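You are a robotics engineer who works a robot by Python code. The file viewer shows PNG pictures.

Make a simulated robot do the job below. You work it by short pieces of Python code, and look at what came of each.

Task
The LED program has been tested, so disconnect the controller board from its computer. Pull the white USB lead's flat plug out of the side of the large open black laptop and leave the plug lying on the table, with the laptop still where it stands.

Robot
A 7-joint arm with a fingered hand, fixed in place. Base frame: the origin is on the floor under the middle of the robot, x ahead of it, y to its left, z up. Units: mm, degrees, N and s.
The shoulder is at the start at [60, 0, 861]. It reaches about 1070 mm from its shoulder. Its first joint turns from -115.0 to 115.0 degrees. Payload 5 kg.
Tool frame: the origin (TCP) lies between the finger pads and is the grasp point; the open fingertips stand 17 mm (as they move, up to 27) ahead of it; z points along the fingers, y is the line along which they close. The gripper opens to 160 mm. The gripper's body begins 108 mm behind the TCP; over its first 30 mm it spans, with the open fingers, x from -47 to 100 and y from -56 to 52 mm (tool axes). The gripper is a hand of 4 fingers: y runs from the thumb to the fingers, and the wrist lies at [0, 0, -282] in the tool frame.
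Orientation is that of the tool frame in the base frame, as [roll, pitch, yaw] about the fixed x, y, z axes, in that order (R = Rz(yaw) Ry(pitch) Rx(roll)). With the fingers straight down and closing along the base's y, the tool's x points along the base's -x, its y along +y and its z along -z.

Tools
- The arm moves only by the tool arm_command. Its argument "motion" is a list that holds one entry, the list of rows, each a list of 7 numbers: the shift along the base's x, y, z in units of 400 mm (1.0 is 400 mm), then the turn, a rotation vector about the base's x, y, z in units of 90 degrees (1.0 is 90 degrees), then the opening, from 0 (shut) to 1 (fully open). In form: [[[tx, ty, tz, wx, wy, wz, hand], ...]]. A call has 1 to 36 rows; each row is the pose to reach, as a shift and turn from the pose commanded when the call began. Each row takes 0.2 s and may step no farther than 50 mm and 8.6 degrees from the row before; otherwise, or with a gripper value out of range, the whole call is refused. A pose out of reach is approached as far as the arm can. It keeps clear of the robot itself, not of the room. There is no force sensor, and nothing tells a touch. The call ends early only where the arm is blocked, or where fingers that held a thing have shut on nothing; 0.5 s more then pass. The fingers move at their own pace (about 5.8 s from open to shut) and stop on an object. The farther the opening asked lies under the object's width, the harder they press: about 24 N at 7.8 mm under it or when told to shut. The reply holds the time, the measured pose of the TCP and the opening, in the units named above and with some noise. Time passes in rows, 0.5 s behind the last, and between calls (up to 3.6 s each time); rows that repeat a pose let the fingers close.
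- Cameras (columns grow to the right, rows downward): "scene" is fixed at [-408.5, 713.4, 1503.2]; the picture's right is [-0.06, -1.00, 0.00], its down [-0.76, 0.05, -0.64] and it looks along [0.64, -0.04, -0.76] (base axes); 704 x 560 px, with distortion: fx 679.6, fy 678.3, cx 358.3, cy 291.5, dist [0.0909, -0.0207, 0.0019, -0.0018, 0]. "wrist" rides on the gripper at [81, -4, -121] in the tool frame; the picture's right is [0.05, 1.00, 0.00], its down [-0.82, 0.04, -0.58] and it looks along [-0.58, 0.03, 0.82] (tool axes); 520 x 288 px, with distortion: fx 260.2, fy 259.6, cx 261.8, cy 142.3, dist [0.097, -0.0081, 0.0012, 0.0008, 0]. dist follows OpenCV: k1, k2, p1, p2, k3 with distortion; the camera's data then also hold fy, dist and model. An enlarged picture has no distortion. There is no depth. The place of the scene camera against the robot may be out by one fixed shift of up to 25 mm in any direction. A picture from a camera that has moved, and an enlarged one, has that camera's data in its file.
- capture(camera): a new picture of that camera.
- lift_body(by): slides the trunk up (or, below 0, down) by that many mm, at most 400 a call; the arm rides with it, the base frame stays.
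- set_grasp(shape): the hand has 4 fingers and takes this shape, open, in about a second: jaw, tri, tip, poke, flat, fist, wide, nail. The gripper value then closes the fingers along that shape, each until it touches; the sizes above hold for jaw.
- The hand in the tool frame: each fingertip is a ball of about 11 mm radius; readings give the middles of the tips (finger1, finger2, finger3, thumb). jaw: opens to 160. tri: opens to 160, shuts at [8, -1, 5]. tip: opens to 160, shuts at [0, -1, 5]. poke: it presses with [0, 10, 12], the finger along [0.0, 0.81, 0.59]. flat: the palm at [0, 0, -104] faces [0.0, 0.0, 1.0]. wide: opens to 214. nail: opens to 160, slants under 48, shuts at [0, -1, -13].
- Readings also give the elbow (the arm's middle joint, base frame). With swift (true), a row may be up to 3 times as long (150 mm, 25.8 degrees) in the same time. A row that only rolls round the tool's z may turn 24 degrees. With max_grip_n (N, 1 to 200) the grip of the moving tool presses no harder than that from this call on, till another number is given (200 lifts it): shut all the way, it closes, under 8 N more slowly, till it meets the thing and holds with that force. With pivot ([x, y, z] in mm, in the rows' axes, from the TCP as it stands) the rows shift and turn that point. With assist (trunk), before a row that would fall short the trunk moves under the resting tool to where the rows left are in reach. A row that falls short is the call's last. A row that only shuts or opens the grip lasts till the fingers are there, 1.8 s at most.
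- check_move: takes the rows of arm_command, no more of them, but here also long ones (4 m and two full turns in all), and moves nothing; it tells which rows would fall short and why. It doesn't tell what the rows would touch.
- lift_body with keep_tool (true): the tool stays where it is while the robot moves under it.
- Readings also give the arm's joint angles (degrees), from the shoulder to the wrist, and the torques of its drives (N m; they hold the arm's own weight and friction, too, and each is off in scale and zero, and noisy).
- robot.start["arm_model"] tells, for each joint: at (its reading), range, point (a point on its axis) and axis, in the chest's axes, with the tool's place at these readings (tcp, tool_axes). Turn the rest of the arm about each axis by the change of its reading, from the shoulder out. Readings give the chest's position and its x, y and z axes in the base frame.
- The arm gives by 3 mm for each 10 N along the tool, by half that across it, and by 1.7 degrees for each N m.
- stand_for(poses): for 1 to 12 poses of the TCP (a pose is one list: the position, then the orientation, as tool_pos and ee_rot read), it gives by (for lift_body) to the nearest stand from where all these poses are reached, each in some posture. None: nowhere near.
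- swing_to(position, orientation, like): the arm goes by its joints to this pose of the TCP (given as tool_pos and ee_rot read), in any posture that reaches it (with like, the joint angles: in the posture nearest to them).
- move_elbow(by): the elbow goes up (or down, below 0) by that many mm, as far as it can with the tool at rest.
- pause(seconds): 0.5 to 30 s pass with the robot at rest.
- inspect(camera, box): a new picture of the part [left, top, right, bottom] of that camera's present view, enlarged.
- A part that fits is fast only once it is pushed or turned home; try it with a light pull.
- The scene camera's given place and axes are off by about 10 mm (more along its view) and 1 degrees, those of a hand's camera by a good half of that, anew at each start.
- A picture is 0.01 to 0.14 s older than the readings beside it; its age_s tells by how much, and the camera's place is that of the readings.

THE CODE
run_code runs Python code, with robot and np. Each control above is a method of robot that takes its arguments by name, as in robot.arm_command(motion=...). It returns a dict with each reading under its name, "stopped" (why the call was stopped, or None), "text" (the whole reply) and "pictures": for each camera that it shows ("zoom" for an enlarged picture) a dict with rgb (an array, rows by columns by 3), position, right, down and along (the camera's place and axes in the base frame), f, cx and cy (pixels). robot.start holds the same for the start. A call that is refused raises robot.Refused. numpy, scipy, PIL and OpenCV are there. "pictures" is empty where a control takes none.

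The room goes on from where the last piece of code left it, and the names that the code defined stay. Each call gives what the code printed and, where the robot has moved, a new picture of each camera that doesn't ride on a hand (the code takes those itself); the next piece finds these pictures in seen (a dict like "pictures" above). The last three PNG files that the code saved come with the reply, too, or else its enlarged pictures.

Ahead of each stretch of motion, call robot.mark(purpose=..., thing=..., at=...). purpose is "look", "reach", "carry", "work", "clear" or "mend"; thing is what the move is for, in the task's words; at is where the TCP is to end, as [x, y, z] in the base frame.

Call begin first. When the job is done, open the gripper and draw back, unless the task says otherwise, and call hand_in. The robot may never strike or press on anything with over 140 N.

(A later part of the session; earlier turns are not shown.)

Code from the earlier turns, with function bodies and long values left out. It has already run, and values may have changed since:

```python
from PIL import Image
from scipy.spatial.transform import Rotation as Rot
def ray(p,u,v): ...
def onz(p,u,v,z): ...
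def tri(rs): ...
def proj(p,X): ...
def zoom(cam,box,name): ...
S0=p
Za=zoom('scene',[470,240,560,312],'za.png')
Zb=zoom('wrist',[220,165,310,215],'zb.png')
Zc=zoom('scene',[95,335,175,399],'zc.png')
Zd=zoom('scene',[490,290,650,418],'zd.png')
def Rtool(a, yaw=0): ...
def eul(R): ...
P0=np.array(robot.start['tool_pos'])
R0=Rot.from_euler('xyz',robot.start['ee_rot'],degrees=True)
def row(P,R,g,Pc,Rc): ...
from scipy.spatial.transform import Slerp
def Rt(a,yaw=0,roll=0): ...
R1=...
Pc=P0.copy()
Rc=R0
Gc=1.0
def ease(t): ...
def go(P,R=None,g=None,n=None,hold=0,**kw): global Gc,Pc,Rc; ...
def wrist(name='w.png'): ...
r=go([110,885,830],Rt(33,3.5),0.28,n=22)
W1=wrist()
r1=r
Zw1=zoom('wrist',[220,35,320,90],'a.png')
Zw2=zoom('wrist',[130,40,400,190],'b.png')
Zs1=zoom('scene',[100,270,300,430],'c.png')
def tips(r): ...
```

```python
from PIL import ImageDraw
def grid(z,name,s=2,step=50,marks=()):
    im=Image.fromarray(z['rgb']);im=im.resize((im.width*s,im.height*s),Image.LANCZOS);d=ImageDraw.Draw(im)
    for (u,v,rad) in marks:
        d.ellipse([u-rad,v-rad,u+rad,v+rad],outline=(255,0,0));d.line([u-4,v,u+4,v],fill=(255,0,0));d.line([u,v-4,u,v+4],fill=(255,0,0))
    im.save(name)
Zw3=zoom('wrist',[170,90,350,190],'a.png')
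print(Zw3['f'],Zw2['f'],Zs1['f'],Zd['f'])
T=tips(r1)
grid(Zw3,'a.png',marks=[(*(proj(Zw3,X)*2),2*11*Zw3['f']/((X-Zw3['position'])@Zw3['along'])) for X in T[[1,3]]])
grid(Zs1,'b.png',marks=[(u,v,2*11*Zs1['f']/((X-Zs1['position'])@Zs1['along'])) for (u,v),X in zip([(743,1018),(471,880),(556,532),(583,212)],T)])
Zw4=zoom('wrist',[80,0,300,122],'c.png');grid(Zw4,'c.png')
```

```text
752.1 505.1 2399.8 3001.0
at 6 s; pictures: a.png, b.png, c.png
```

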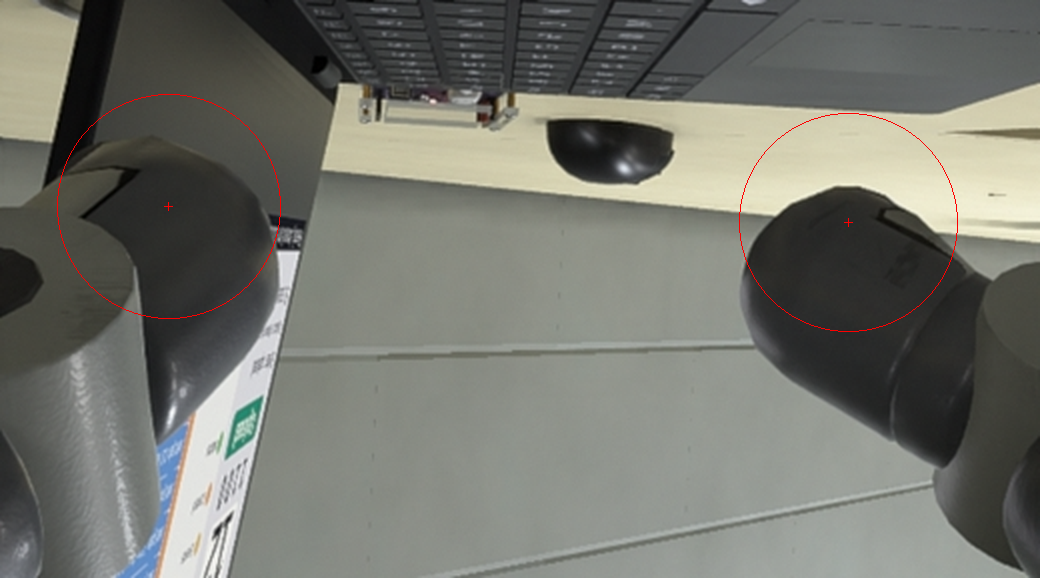

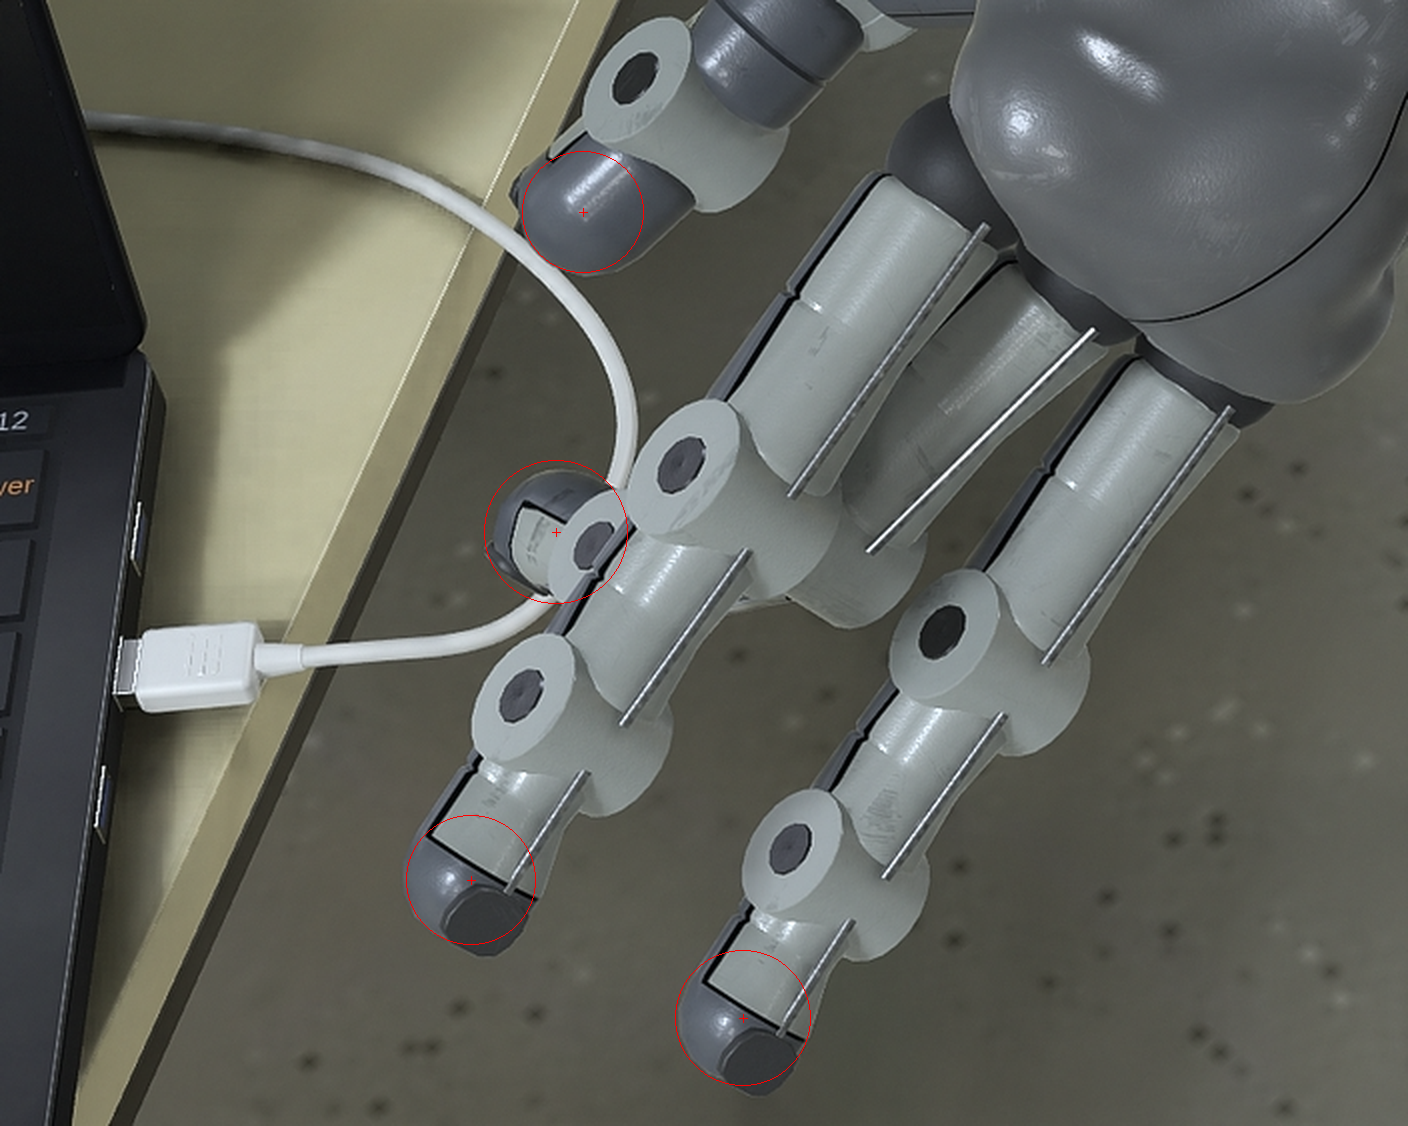

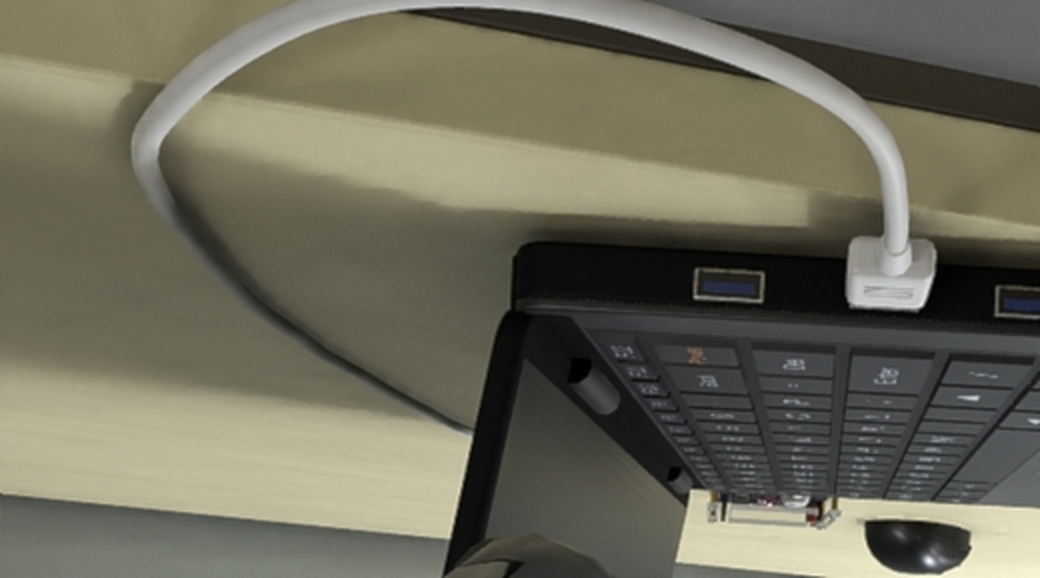

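```python
from scipy.optimize import least_squares
def corr(p,q):
    B=np.c_[p['right'],p['down'],p['along']]
    B2=B@Rot.from_rotvec(q[3:],degrees=True).as_matrix()
    o=dict(p);o['position']=p['position']+B@q[:3];o['right'],o['down'],o['along']=B2.T
    return o
T0=tips(robot.start)
known=[('s',Zs1,np.array(uv)/2,X,1.0) for uv,X in zip([(744,1018),(470,880),(561,537),(585,211)],T)]
known+=[('w',Zw3,np.array(uv)/2,X,0.7) for uv,X in zip([(847,291),(162,260)],T[[1,3]])]
known+=[('s',Zd,np.array(uv),X,2.5) for uv,X in zip([(312,477),(276,346),(241,224)],T0[:3])]
feat={}
for n,a,b in [('r+h',(211,61),(97,306)),('r-h',(202,131),(246,316)),('r-l',(212,152),(248,250)),('f+h',(166,390),(748,344)),('f-h',(156,468),(893,352)),('f-l',(167,487),(896,288))]:
    feat[n]=[('s',Zc,np.array(a),.4),('w',Zw1,np.array(b)/2,.4)]
feat['relief']=[('s',Zc,np.array((417,254)),.6),('w',Zw1,np.array((533,187))/2,.6)]
feat['rear']=[('s',Zc,np.array((360,259)),.8),('w',Zw1,np.array((526,222))/2,.8)]
feat['rib']=[('s',Zc,np.array((292,249)),.5),('w',Zw1,np.array((517,293))/2,.5)]
for n,a,b in [('c1',(387,319),(229,190)),('c2',(372,379),(229,153)),('c3',(365,410),(229,136))]:
    feat[n]=[('s',Za,np.array(a),.7),('w',Zb,np.array(b),1.2)]
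feat['label']=[('s',S0,np.array((68,458.5)),1.5),('w',Zw2,np.array((977,173))/2,1.)]
def BA():
    global QS,QW,PT
    names=list(feat)
    x0=np.r_[np.zeros(12),np.concatenate([tri([ray(p,*uv) for c,p,uv,s in feat[n]])[0] for n in names])]
    def res(x):
        q={'s':x[:6],'w':x[6:12]};out=[x[:3]/[15,15,20],x[3:6]/0.8,x[6:9]/4,x[9:12]/0.5]
        def e(c,p,uv,X,s):
            pp=corr(p,q[c]);return (proj(pp,X)-uv)*((X-pp['position'])@pp['along'])/p['f']/s
        for c,p,uv,X,s in known: out.append(e(c,p,uv,X,s))
        for i,n in enumerate(names):
            for c,p,uv,s in feat[n]: out.append(e(c,p,uv,x[12+3*i:15+3*i],s))
        return np.concatenate(out)
    so=least_squares(res,x0);QS,QW=so.x[:6],so.x[6:12]
    sd=np.sqrt(np.diag(np.linalg.inv(so.jac.T@so.jac)))
    PT={n:so.x[12+3*i:15+3*i] for i,n in enumerate(names)}
    print(QS,QW);print(so.fun)
    for i,n in enumerate(names): print(n,PT[n],sd[12+3*i:15+3*i])
BA()
zt=PT['c1'][2];zp=PT['rib'][2]
C=corr(Zc,QS)
print('plug top',[onz(C,u,v,zp) for u,v in [(218,220),(358,209),(350,287),(208,298)]])
print('edge',onz(C,498,0,zt),onz(C,243,560,zt),onz(corr(S0,QS),229,171,zt),onz(corr(S0,QS),46,559,zt))
print('edge w',onz(corr(Zw1,QW),0,6,zt),onz(corr(Zw1,QW),519,95,zt))
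print('side',onz(C,210,0,zp+2),onz(C,133,560,zp+2))
```

```text
[-37.2  94.9  40.7   6.7   2.7  -1.8] [ -0.8 -14.8  -6.7  -3.8   0.2  -2.4]
[ -2.5   6.3   2.    8.4   3.3  -2.2  -0.2  -3.7  -1.7  -7.6   0.4  -4.7
  -3.2   4.1  11.7 -53.6 -14.2  44.4  -2.    6.   -1.6  -1.6   3.7  -2.7
   8.7  -6.    7.8  -6.1   7.5  -5.1   0.2   1.5  -1.2   0.9   0.2   1.1
  -0.9   0.7   0.3   1.6  -1.3   1.   -0.4  -1.3   1.1  -0.8  -0.6  -1.9
   1.5  -1.1  -0.5  -1.4   1.1  -0.8   0.5   1.8  -1.4   1.1   0.2   0.9
  -0.7   0.5   0.2   1.   -0.8   0.6  -0.1   0.4  -0.2   0.7  -0.1   0.8
  -0.3   1.3  -0.1   0.8  -0.3   1.3  -1.3  -2.4   1.4  -0.9]
r+h [137.7 970.8 773.1] [0.9 1.1 0.9]
r-h [125.  969.8 772.7] [0.8 1.1 0.8]
r-l [125.5 969.4 767.5] [0.8 1.1 0.9]
f+h [ 81.8 967.5 770.4] [0.8 1.  0.8]
f-h [ 69.2 966.7 769.8] [0.8 0.9 0.8]
f-l [ 69.8 966.2 764.7] [0.8 0.9 0.8]
relief [105.6 938.3 767.4] [0.8 1.1 0.9]
rear [104.8 945.8 768. ] [0.9 1.2 1. ]
rib [104.  954.3 771.5] [0.8 1.  0.8]
c1 [231.1 444.9 784.9] [7.8 2.6 7.6]
c2 [231.2 444.3 769.7] [8.  2.6 8. ]
c3 [230.8 444.1 762.4] [8.1 2.7 8.2]
label [-20.4 994.3 772.2] [1.4 1.5 1.3]
plug top [array([110.1, 965.3, 771.5]), array([111.7, 946.8, 771.5]), array([ 97.6, 945.6, 771.5]), array([ 96.1, 964.2, 771.5])]
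edge [138.3 929.8 784.9] [ 40.7 947.6 784.9] [500.8 861.5 784.9] [-137.8  980.2  784.9]
edge w [135.8 842.  784.9] [ 92.4 850.9 784.9]
side [149.8 973.  773.5] [ 50.  965.1 773.5]
at 6 s; pictures: none, as the robot has not moved
```

```python
known[:4]=[('s',Zs1,np.array(uv)/2,X,1.0) for uv,X in zip([(742,1018),(557,533),(471,880),(585,211)],T)]
BA()
zt=PT['c1'][2];zp=PT['rib'][2]
C=corr(Zc,QS)
print('plug top',[onz(C,u,v,zp) for u,v in [(218,220),(358,209),(350,287),(208,298)]])
for zz in (zt,zp-14,zp-16,zp-12):
    print('edge',onz(C,498,0,zz),onz(C,243,560,zz),onz(corr(S0,QS),229,171,zz),onz(corr(S0,QS),46,559,zz))
    print('edge w',onz(corr(Zw1,QW),0,6,zz),onz(corr(Zw1,QW),519,95,zz))
print('side',onz(C,210,0,zp+2),onz(C,133,560,zp+2))
```

```text
[ 3.3  3.4 16.2 -0.3  0.2 -0.5] [ 0.3 -5.1  0.5  0.4  0.1 -0.3]
[ 0.2  0.2  0.8 -0.3  0.2 -0.6  0.1 -1.3  0.1  0.8  0.1 -0.6 -0.4  1.1
  0.5 -0.6  0.3 -0.2 -0.   0.3 -0.3 -0.9  0.1  0.9  0.   0.  -0.4 -0.5
 -0.1 -0.1 -0.  -0.1  0.1 -0.1  0.   0.1 -0.1  0.1  0.1  0.3 -0.3  0.2
 -0.1 -0.2  0.2 -0.1 -0.1 -0.2  0.2 -0.1  0.   0.1 -0.1  0.  -0.1 -0.2
  0.2 -0.1 -0.1 -0.2  0.2 -0.1  0.   0.  -0.   0.  -0.   0.  -0.   0.
 -0.   0.1 -0.   0.1  0.  -0.1  0.1 -0.2  0.2  0.4 -0.2  0.1]
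r+h [135.  983.2 762. ] [0.9 1.3 1.1]
r-h [122.  982.3 762.2] [0.9 1.2 1. ]
r-l [122.2 982.3 756.5] [0.9 1.2 1.1]
f+h [ 77.5 980.2 761.9] [0.8 1.1 0.9]
f-h [ 64.6 979.4 761.8] [0.8 1.  0.9]
f-l [ 64.8 979.3 756.3] [0.8 1.1 0.9]
relief [100.8 948.9 759.4] [0.8 1.1 1. ]
rear [100.3 956.9 759.6] [0.9 1.3 1.1]
rib [100.  965.7 763. ] [0.8 1.1 0.9]
c1 [217.5 439.7 756.1] [8.  2.5 9.3]
c2 [217.  439.5 739.7] [8.3 2.6 9.9]
c3 [216.2 439.5 731.9] [ 8.4  2.7 10.2]
label [ -27.7 1009.1  765.6] [1.4 1.6 1.5]
plug top [array([105.6, 977.1, 763. ]), array([106.5, 957.2, 763. ]), array([ 93. , 956.4, 763. ]), array([ 92.1, 976.3, 763. ])]
edge [148.4 944.3 756.1] [ 52.4 966.7 756.1] [475.9 865.8 756.1] [-132.9 1009.9  756.1]
edge w [140.2 930.7 756.1] [ 61.1 950.3 756.1]
edge [153.8 946.6 749. ] [ 56.8 969.2 749. ] [484.5 867.3 749. ] [-130.3 1012.8  749. ]
edge w [141.8 950.7 749. ] [ 54.5 972.4 749. ]
edge [155.3 947.2 747. ] [ 58.  969.9 747. ] [486.9 867.7 747. ] [-129.5 1013.6  747. ]
edge w [142.3 956.3 747. ] [ 52.6 978.6 747. ]
edge [152.3 945.9 751. ] [ 55.6 968.5 751. ] [482.1 866.9 751. ] [-131. 1012.  751.]
edge w [141.4 945.2 751. ] [ 56.3 966.3 751. ]
side [143.9 984.1 765. ] [ 47.7 978.8 765. ]
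at 6 s; pictures: none, as the robot has not moved
```

```python
robot.mark(purpose='reach',thing="the white USB lead's flat plug",at=[99.3,960.3,765.5])
r2=go([100,946,776],Rt(33,3.1),0.21,n=6)
W2=wrist('a.png')
T2=tips(r2);print(T2)
Zw5=zoom('wrist',[190,80,330,158],'b.png')
Cw=corr(Zw5,QW)
rad=lambda C,X,r:2*r*C['f']/((X-C['position'])@C['along'])
grid(Zw5,'b.png',marks=[(*(proj(Cw,X)*2),rad(Cw,X,rr)) for X,rr in zip(T2[[1,3]],(10.7,12))]+[(*(proj(Cw,PT[n])*2),3) for n in PT if n[0] in 'rf'])
Zs2=zoom('scene',[90,315,200,403],'c.png');Cs=corr(Zs2,QS)
grid(Zs2,'c.png',marks=[(*(proj(Cs,X)*2),rad(Cs,X,rr)) for X,rr in zip(T2[[1,3]],(10.7,12))])
```

```text
clock: 7.5
tool_pos: [99.3, 945.6, 775.8]
ee_rot: [-179.9, 57.1, -86.7]
finger_gap: 34.1
shape: tip
fingertips: [[29.7, 124.2, -13.7], [-0.1, 27.1, 6.6], [-29.2, 124.9, -14.7], [-0.5, -30.1, 3.4]]
joint angles: [-66.7, 60.1, 40.1, 60.1, -71.8, 19.0, -59.7]
joint torques: [0.63, -34.83, 7.69, -10.78, -0.17, -1.41, 0.09]
elbow: [175.0, 333.1, 1029.1]
joints allow a turn about the tool's z of: [330.0, -110.0]
trunk travel left (down, up): [-470.0, 520.0]
chest position: [-0.0, 0.7, 860.8]
chest axes: [[1.0, 0.0, 0.0], [0.0, 1.0, -0.0003], [0.0, 0.0003, 1.0]]
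[[-23.1 911.  758.2]
 [ 71.9 949.7 772.3]
 [-25.6 942.1 808.2]
 [129.2 950.4 774.4]]
at 8 s; pictures: scene, a.png, b.png, c.png
```

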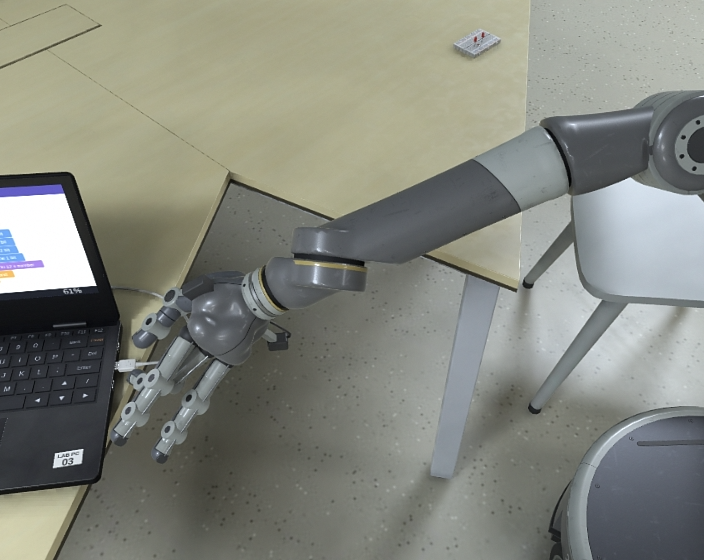

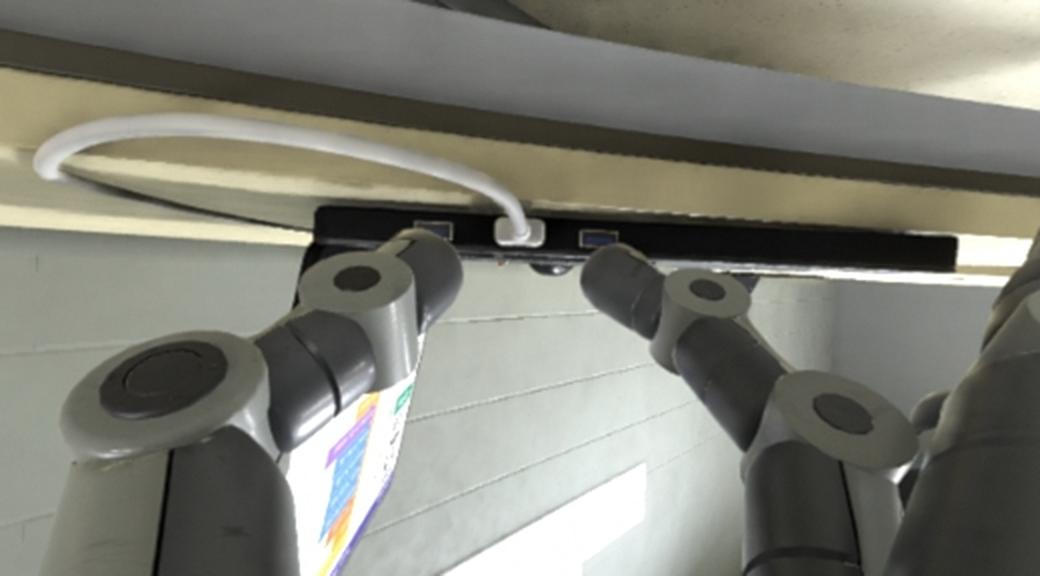

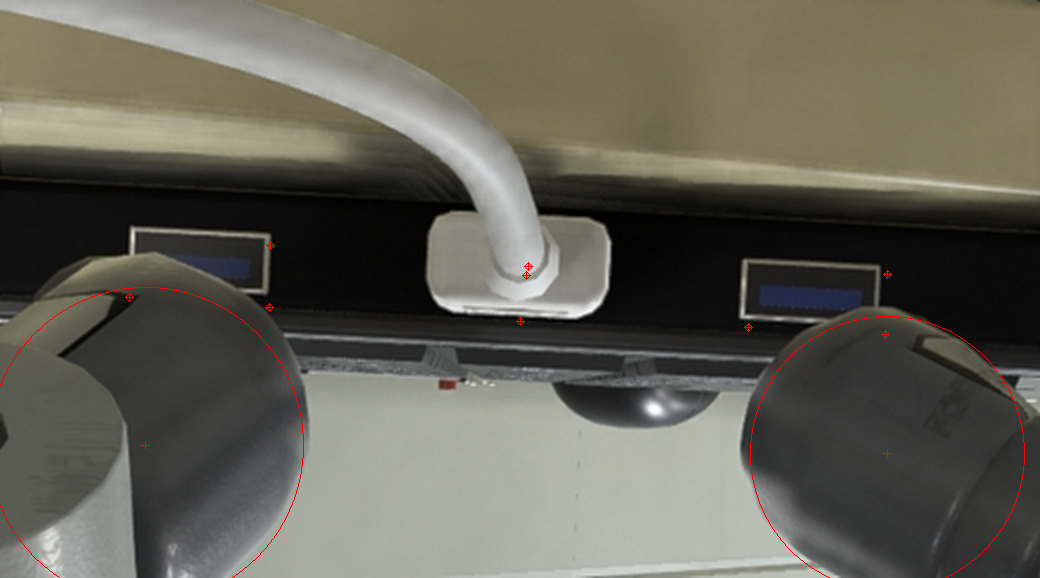

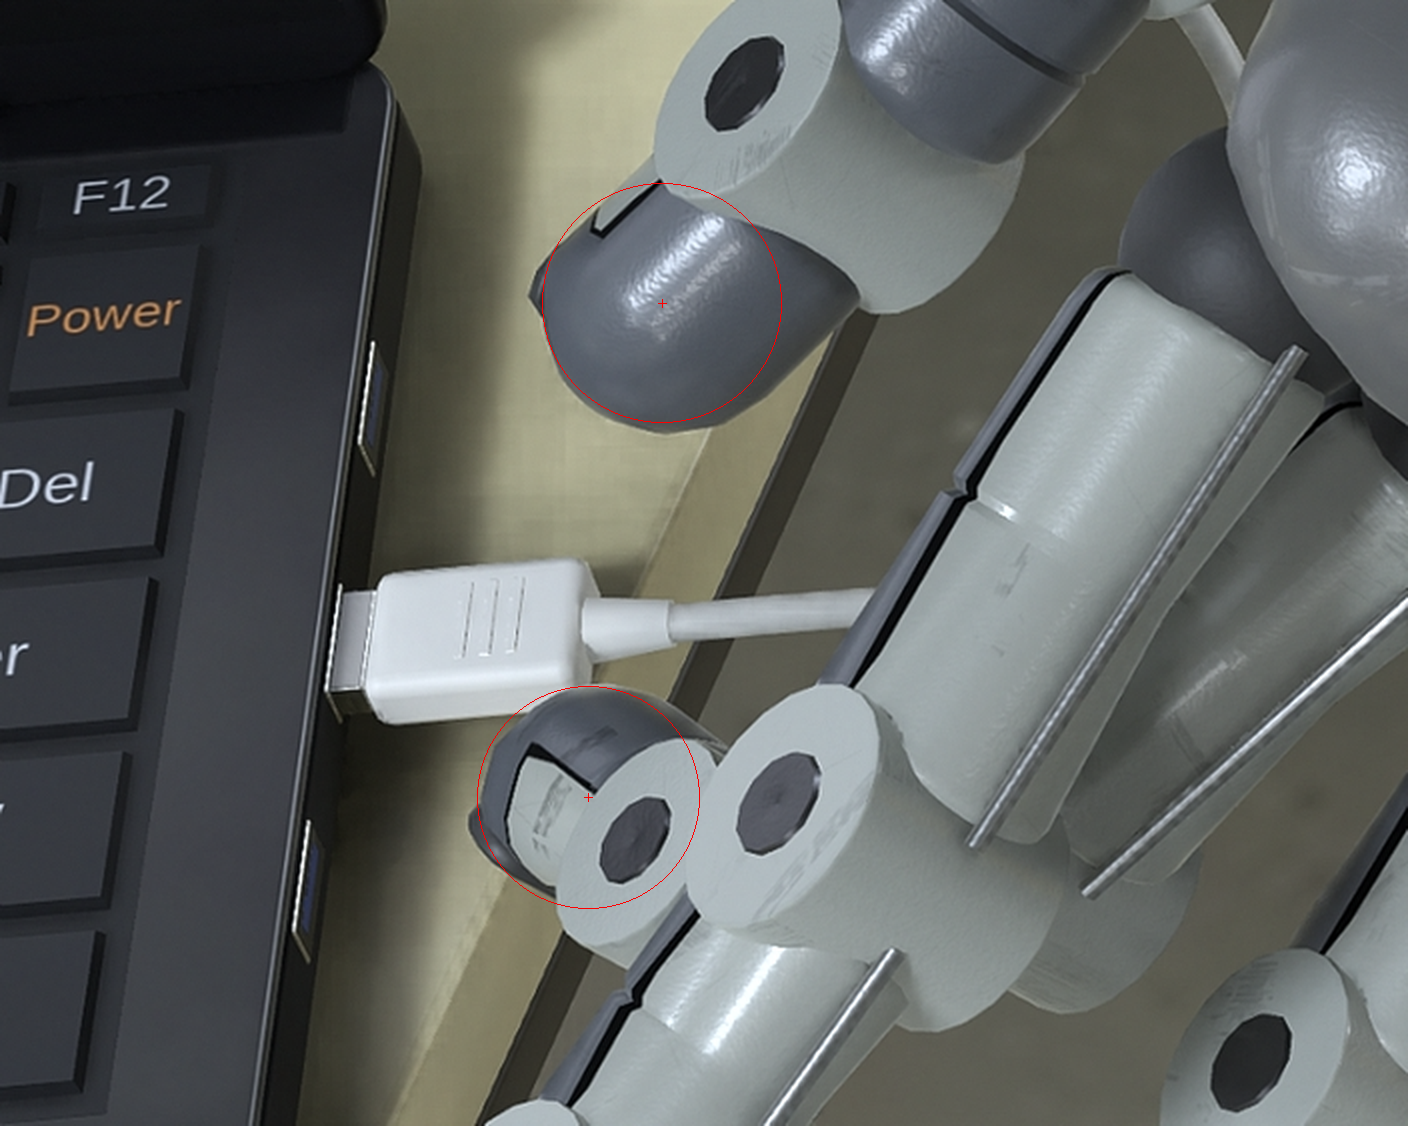

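```python
def look(r,wb=[190,90,330,168],sb=[90,315,200,403]):
    T=tips(r);print(T)
    zw=zoom('wrist',wb,'b.png');Cw=corr(zw,QW)
    grid(zw,'b.png',marks=[(*(proj(Cw,X)*2),3) for X in T[[1,3]]])
    zs=zoom('scene',sb,'c.png');Cs=corr(zs,QS)
    grid(zs,'c.png',marks=[(*(proj(Cs,X)*2),3) for X in T[[1,3]]])
    return zw,zs
r3=go([100.3,960.7,765.3],Rt(33,3.1,-1.5),0.16,n=4)
Zw6,Zs3=look(r3)
```

```text
clock: 8.8
tool_pos: [100.4, 961.7, 765.8]
ee_rot: [-177.2, 56.8, -84.5]
finger_gap: 26.3
shape: tip
fingertips: [[29.7, 124.2, -13.7], [0.3, 23.7, 6.4], [-30.0, 124.2, -13.7], [-0.8, -26.3, 4.3]]
joint angles: [-68.3, 63.6, 41.1, 54.7, -71.5, 21.4, -64.8]
joint torques: [-0.54, -34.84, 6.97, -9.09, -0.1, -1.08, 0.24]
elbow: [168.2, 344.7, 1005.0]
joints allow a turn about the tool's z of: [320.0, -110.0]
trunk travel left (down, up): [-470.0, 520.0]
chest position: [-0.0, 0.6, 860.8]
chest axes: [[1.0, 0.0, 0.0], [0.0, 1.0, -0.0002], [0.0, 0.0002, 1.0]]
[[-21.6 927.2 745.1]
 [ 76.6 965.6 761.4]
 [-24.7 959.8 795.1]
 [126.5 967.2 764.8]]
at 9 s; pictures: scene, b.png, c.png
```

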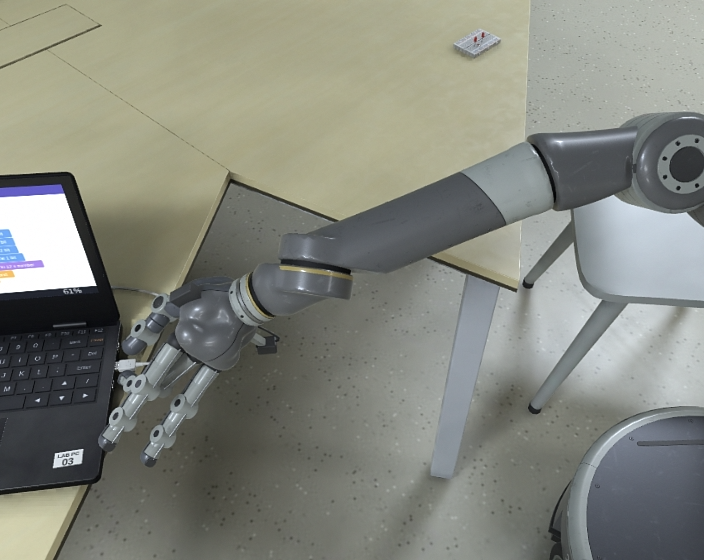

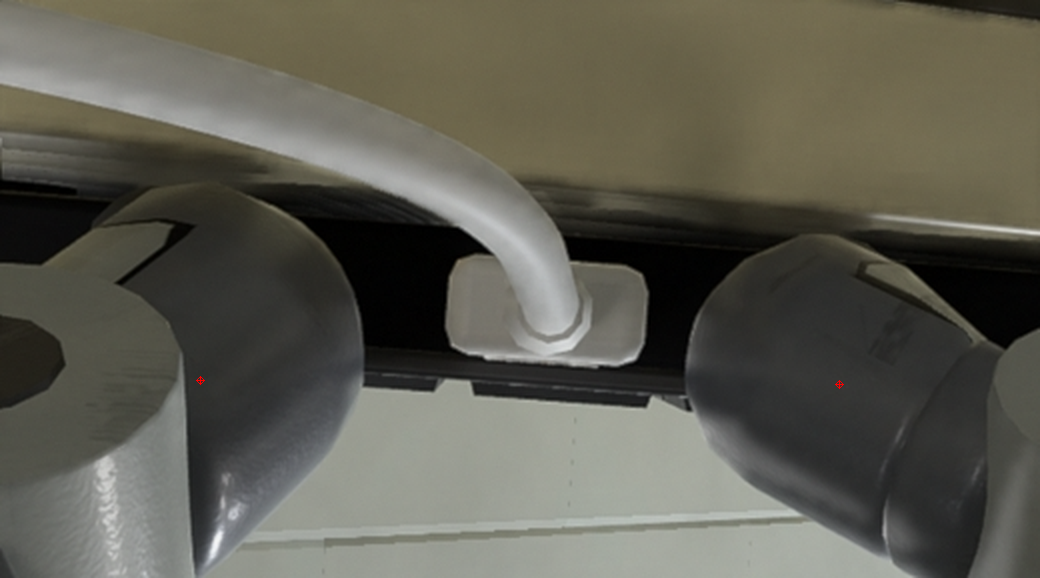

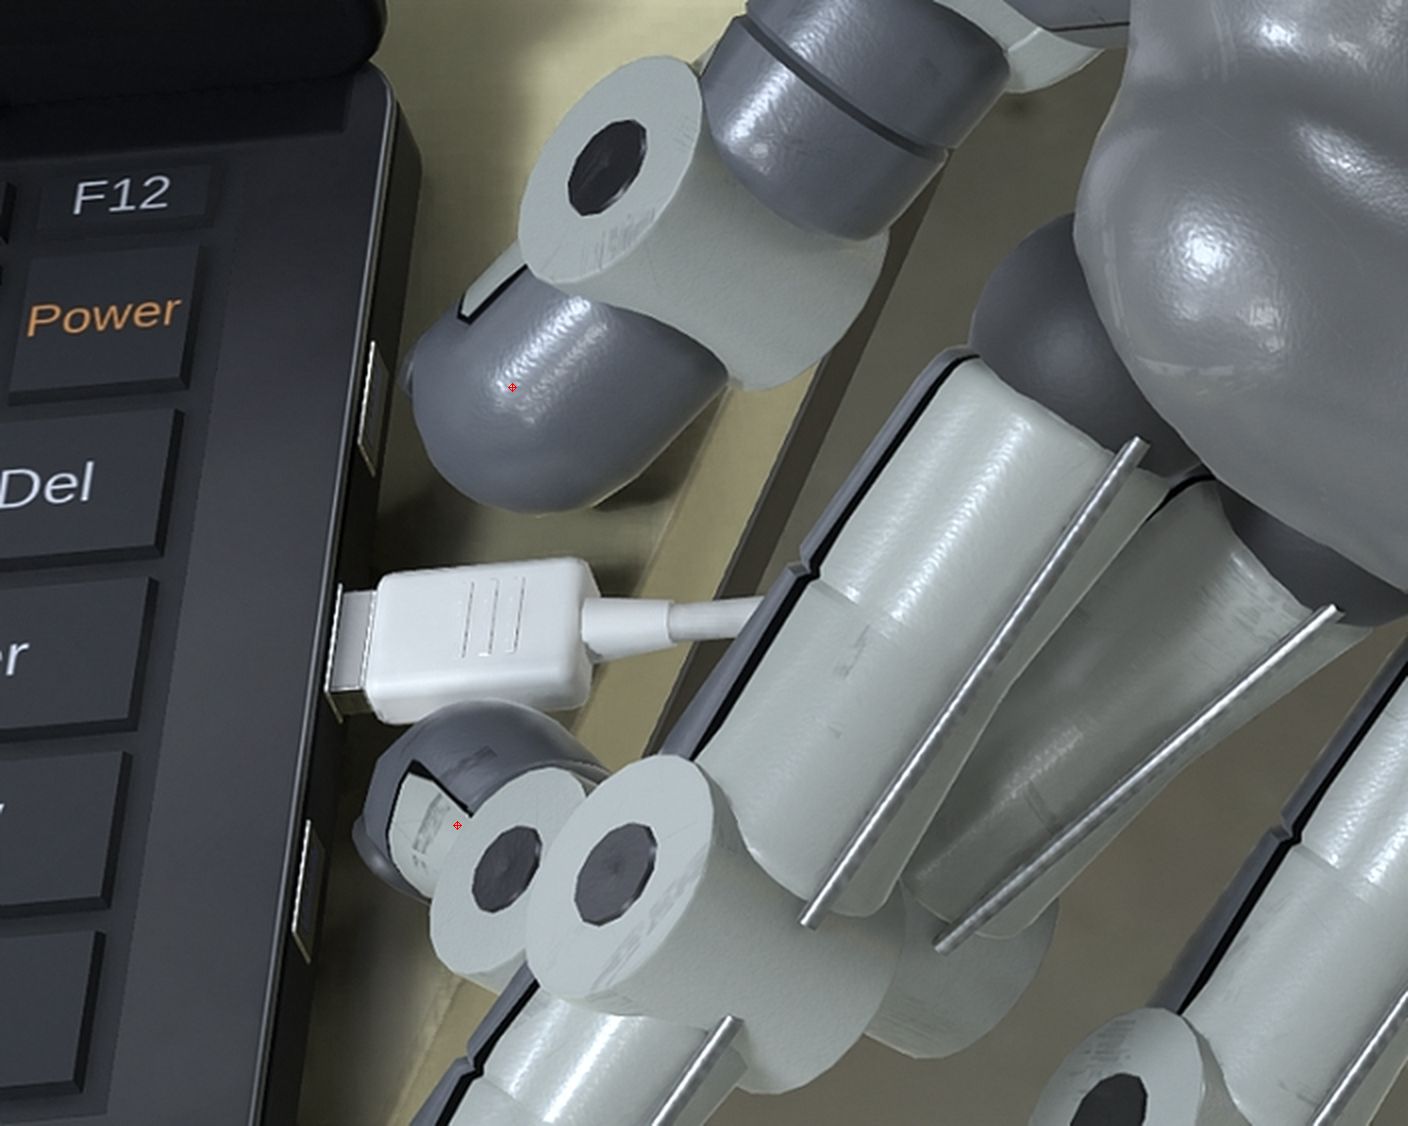

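```python
Pn=Pc+[-1.3,0,-1.7]
rows=[row(Pn,Rc,0.16,Pc,Rc),row(Pn,Rc,0.13,Pc,Rc),row(Pn,Rc,0.0,Pc,Rc)]
r4=robot.arm_command(motion=[rows]);Pc=Pn;Gc=0.0;print(r4['text'])
Zw7,Zs4=look(r4)
```

```text
clock: 10.3
tool_pos: [99.3, 961.4, 766.0]
ee_rot: [-176.9, 56.9, -84.2]
finger_gap: 17.1
shape: tip
fingertips: [[30.0, 103.9, 1.0], [0.6, 13.9, 4.2], [-30.7, 104.1, 0.5], [0.4, -18.2, 2.4]]
joint angles: [-68.6, 63.6, 40.7, 54.7, -71.7, 21.1, -64.2]
joint torques: [0.23, -33.58, 7.13, -8.12, 0.15, -0.63, 0.21]
elbow: [169.5, 345.4, 1004.4]
joints allow a turn about the tool's z of: [320.0, -110.0]
trunk travel left (down, up): [-470.0, 520.0]
chest position: [-0.0, 0.5, 860.8]
chest axes: [[1.0, 0.0, 0.0], [0.0, 1.0, -0.0001], [0.0, 0.0001, 1.0]]
[[ -2.8 940.1 737.3]
 [ 85.3 963.8 762.8]
 [ -6.3 972.7 788.4]
 [117.4 964.2 764.9]]
at 10 s; pictures: scene, b.png, c.png
```

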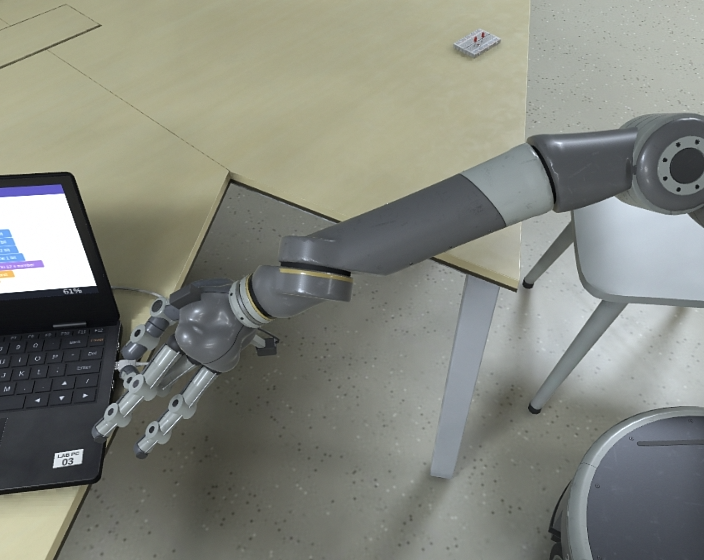

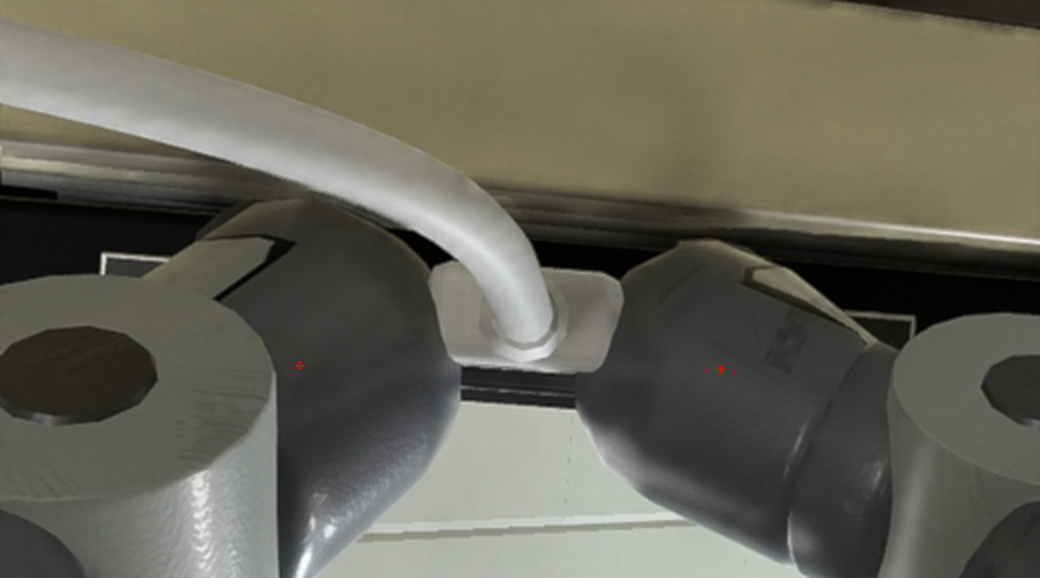

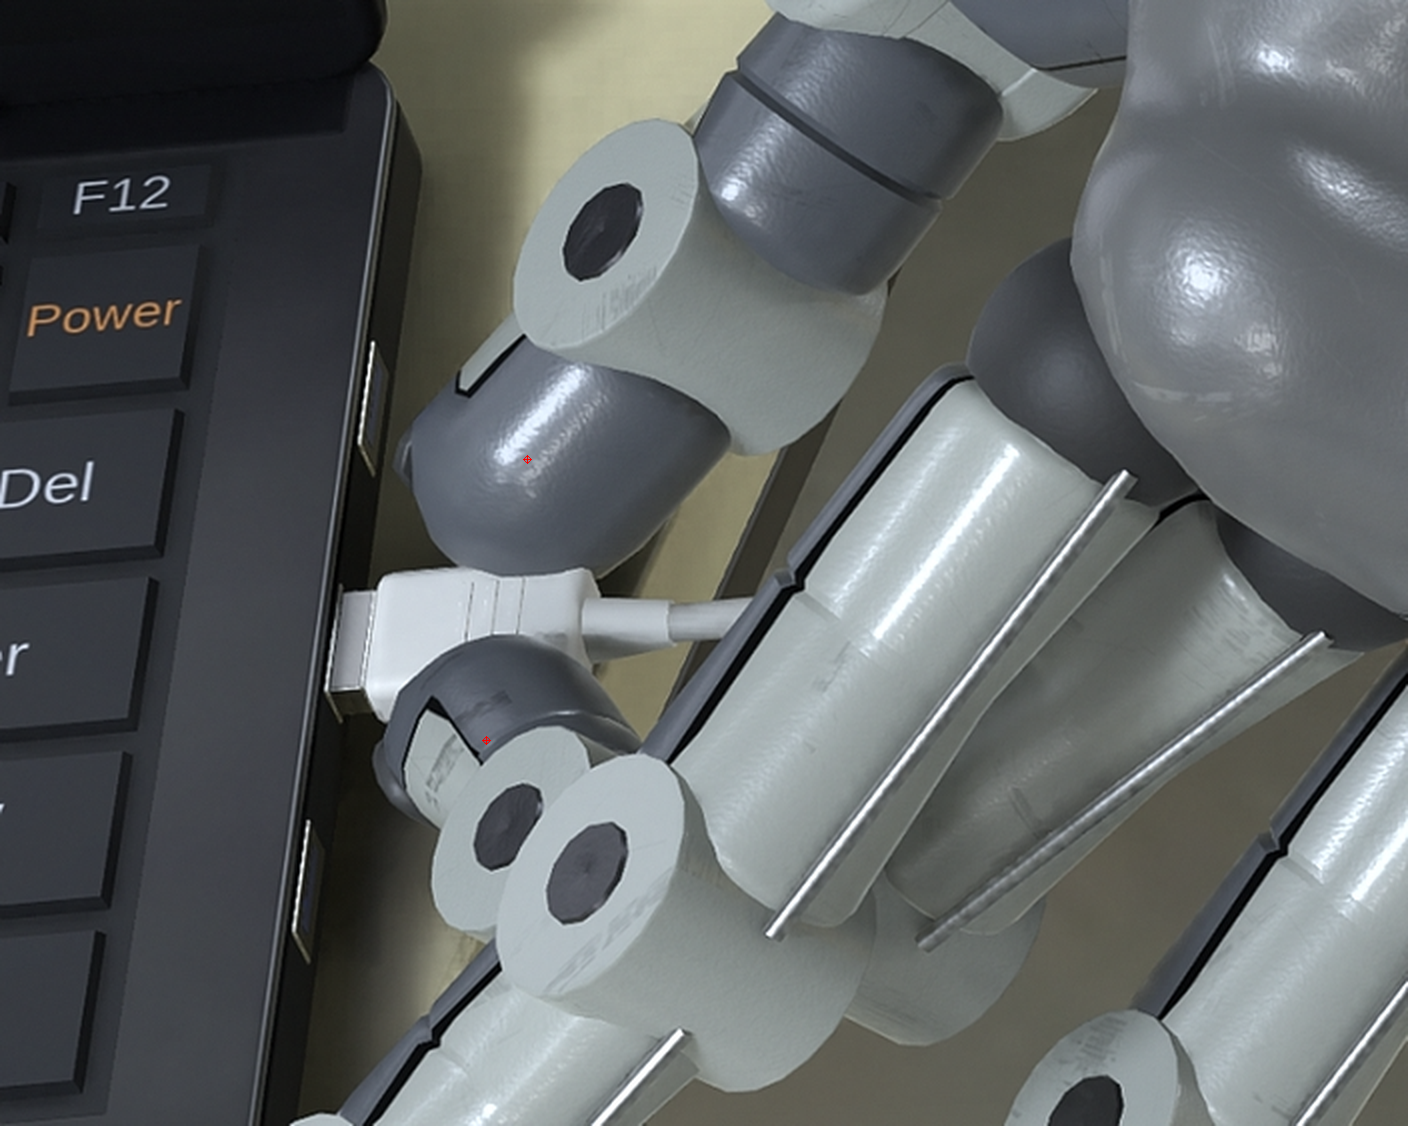

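```python
rr=robot.capture(camera='wrist');print(rr['text'])
Image.fromarray(rr['pictures']['wrist']['rgb']).resize((1040,576),Image.LANCZOS).save('a.png')
Zw7,Zs4=look(rr if 'fingertips' in rr else r4)
```

```text
taken
[[ -2.8 940.1 737.3]
 [ 85.3 963.8 762.8]
 [ -6.3 972.7 788.4]
 [117.4 964.2 764.9]]
at 10 s; pictures: a.png, b.png, c.png
```

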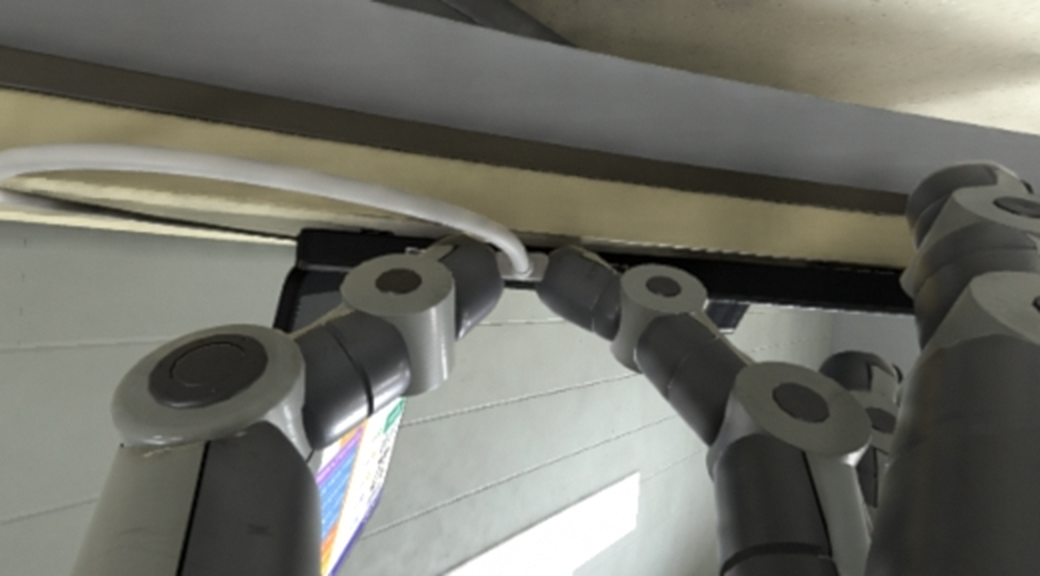

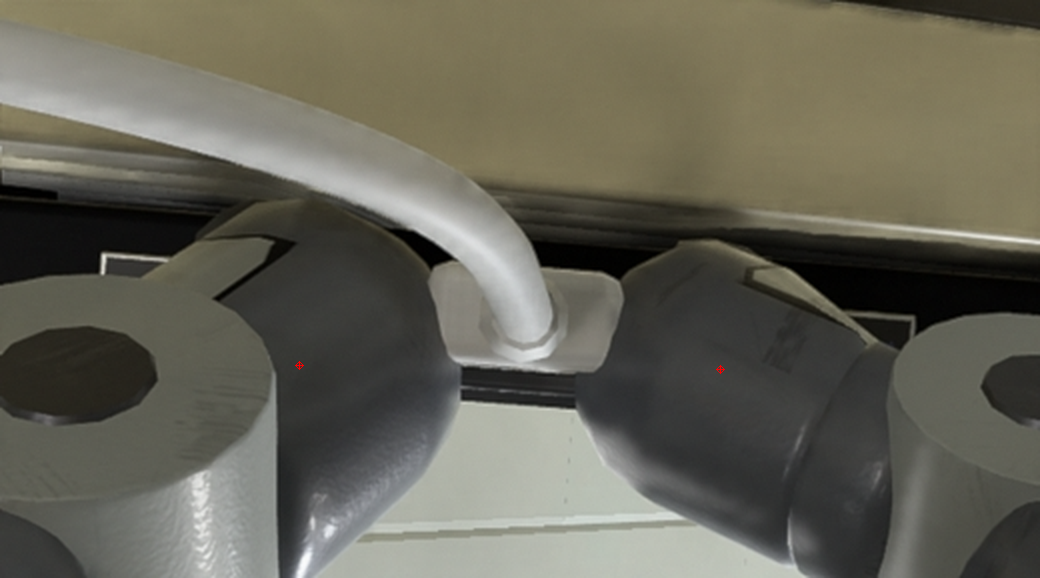

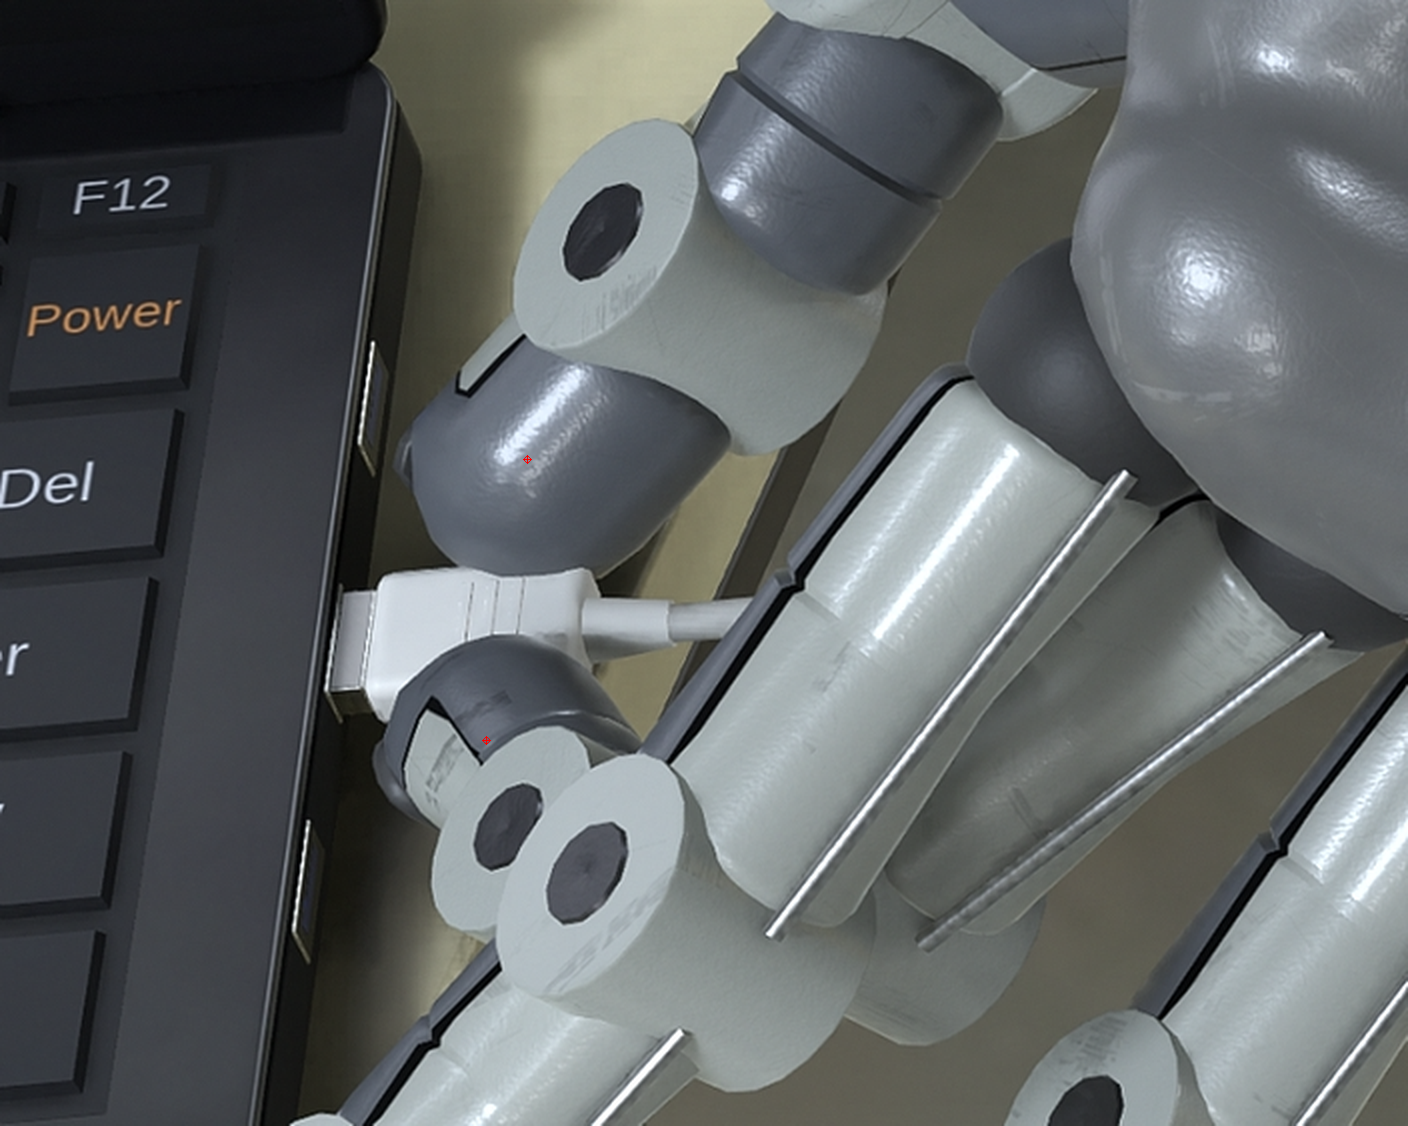

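```python
ax=np.array([np.sin(np.radians(3.1)),-np.cos(np.radians(3.1)),0])
robot.mark(purpose='work',thing="the white USB lead's flat plug",at=[float(v) for v in Pc+ax*22+[0,0,1]])
r5=go(Pc+ax*10+[0,0,0.8],n=5)
Zw8,Zs5=look(r5)
```

```text
clock: 11.7
tool_pos: [99.8, 951.2, 765.3]
ee_rot: [-177.0, 56.9, -84.3]
finger_gap: 15.6
shape: tip
fingertips: [[30.0, 94.9, 4.3], [0.6, 13.9, 4.2], [-29.9, 94.6, 4.3], [0.4, -18.2, 2.4]]
joint angles: [-68.1, 61.3, 38.8, 58.4, -72.5, 19.0, -60.1]
joint torques: [0.12, -32.79, 6.4, -8.45, 0.02, -0.6, 0.25]
elbow: [170.6, 338.9, 1020.0]
joints allow a turn about the tool's z of: [330.0, -110.0]
trunk travel left (down, up): [-470.0, 520.0]
chest position: [-0.1, 0.4, 860.8]
chest axes: [[1.0, 0.0001, 0.0001], [-0.0001, 1.0, 0.0], [-0.0001, 0.0, 1.0]]
[[  6.6 933.2 735.1]
 [ 85.8 953.6 762.1]
 [  3.6 965.8 785.3]
 [117.9 954.  764.2]]
at 12 s; pictures: scene, b.png, c.png
```

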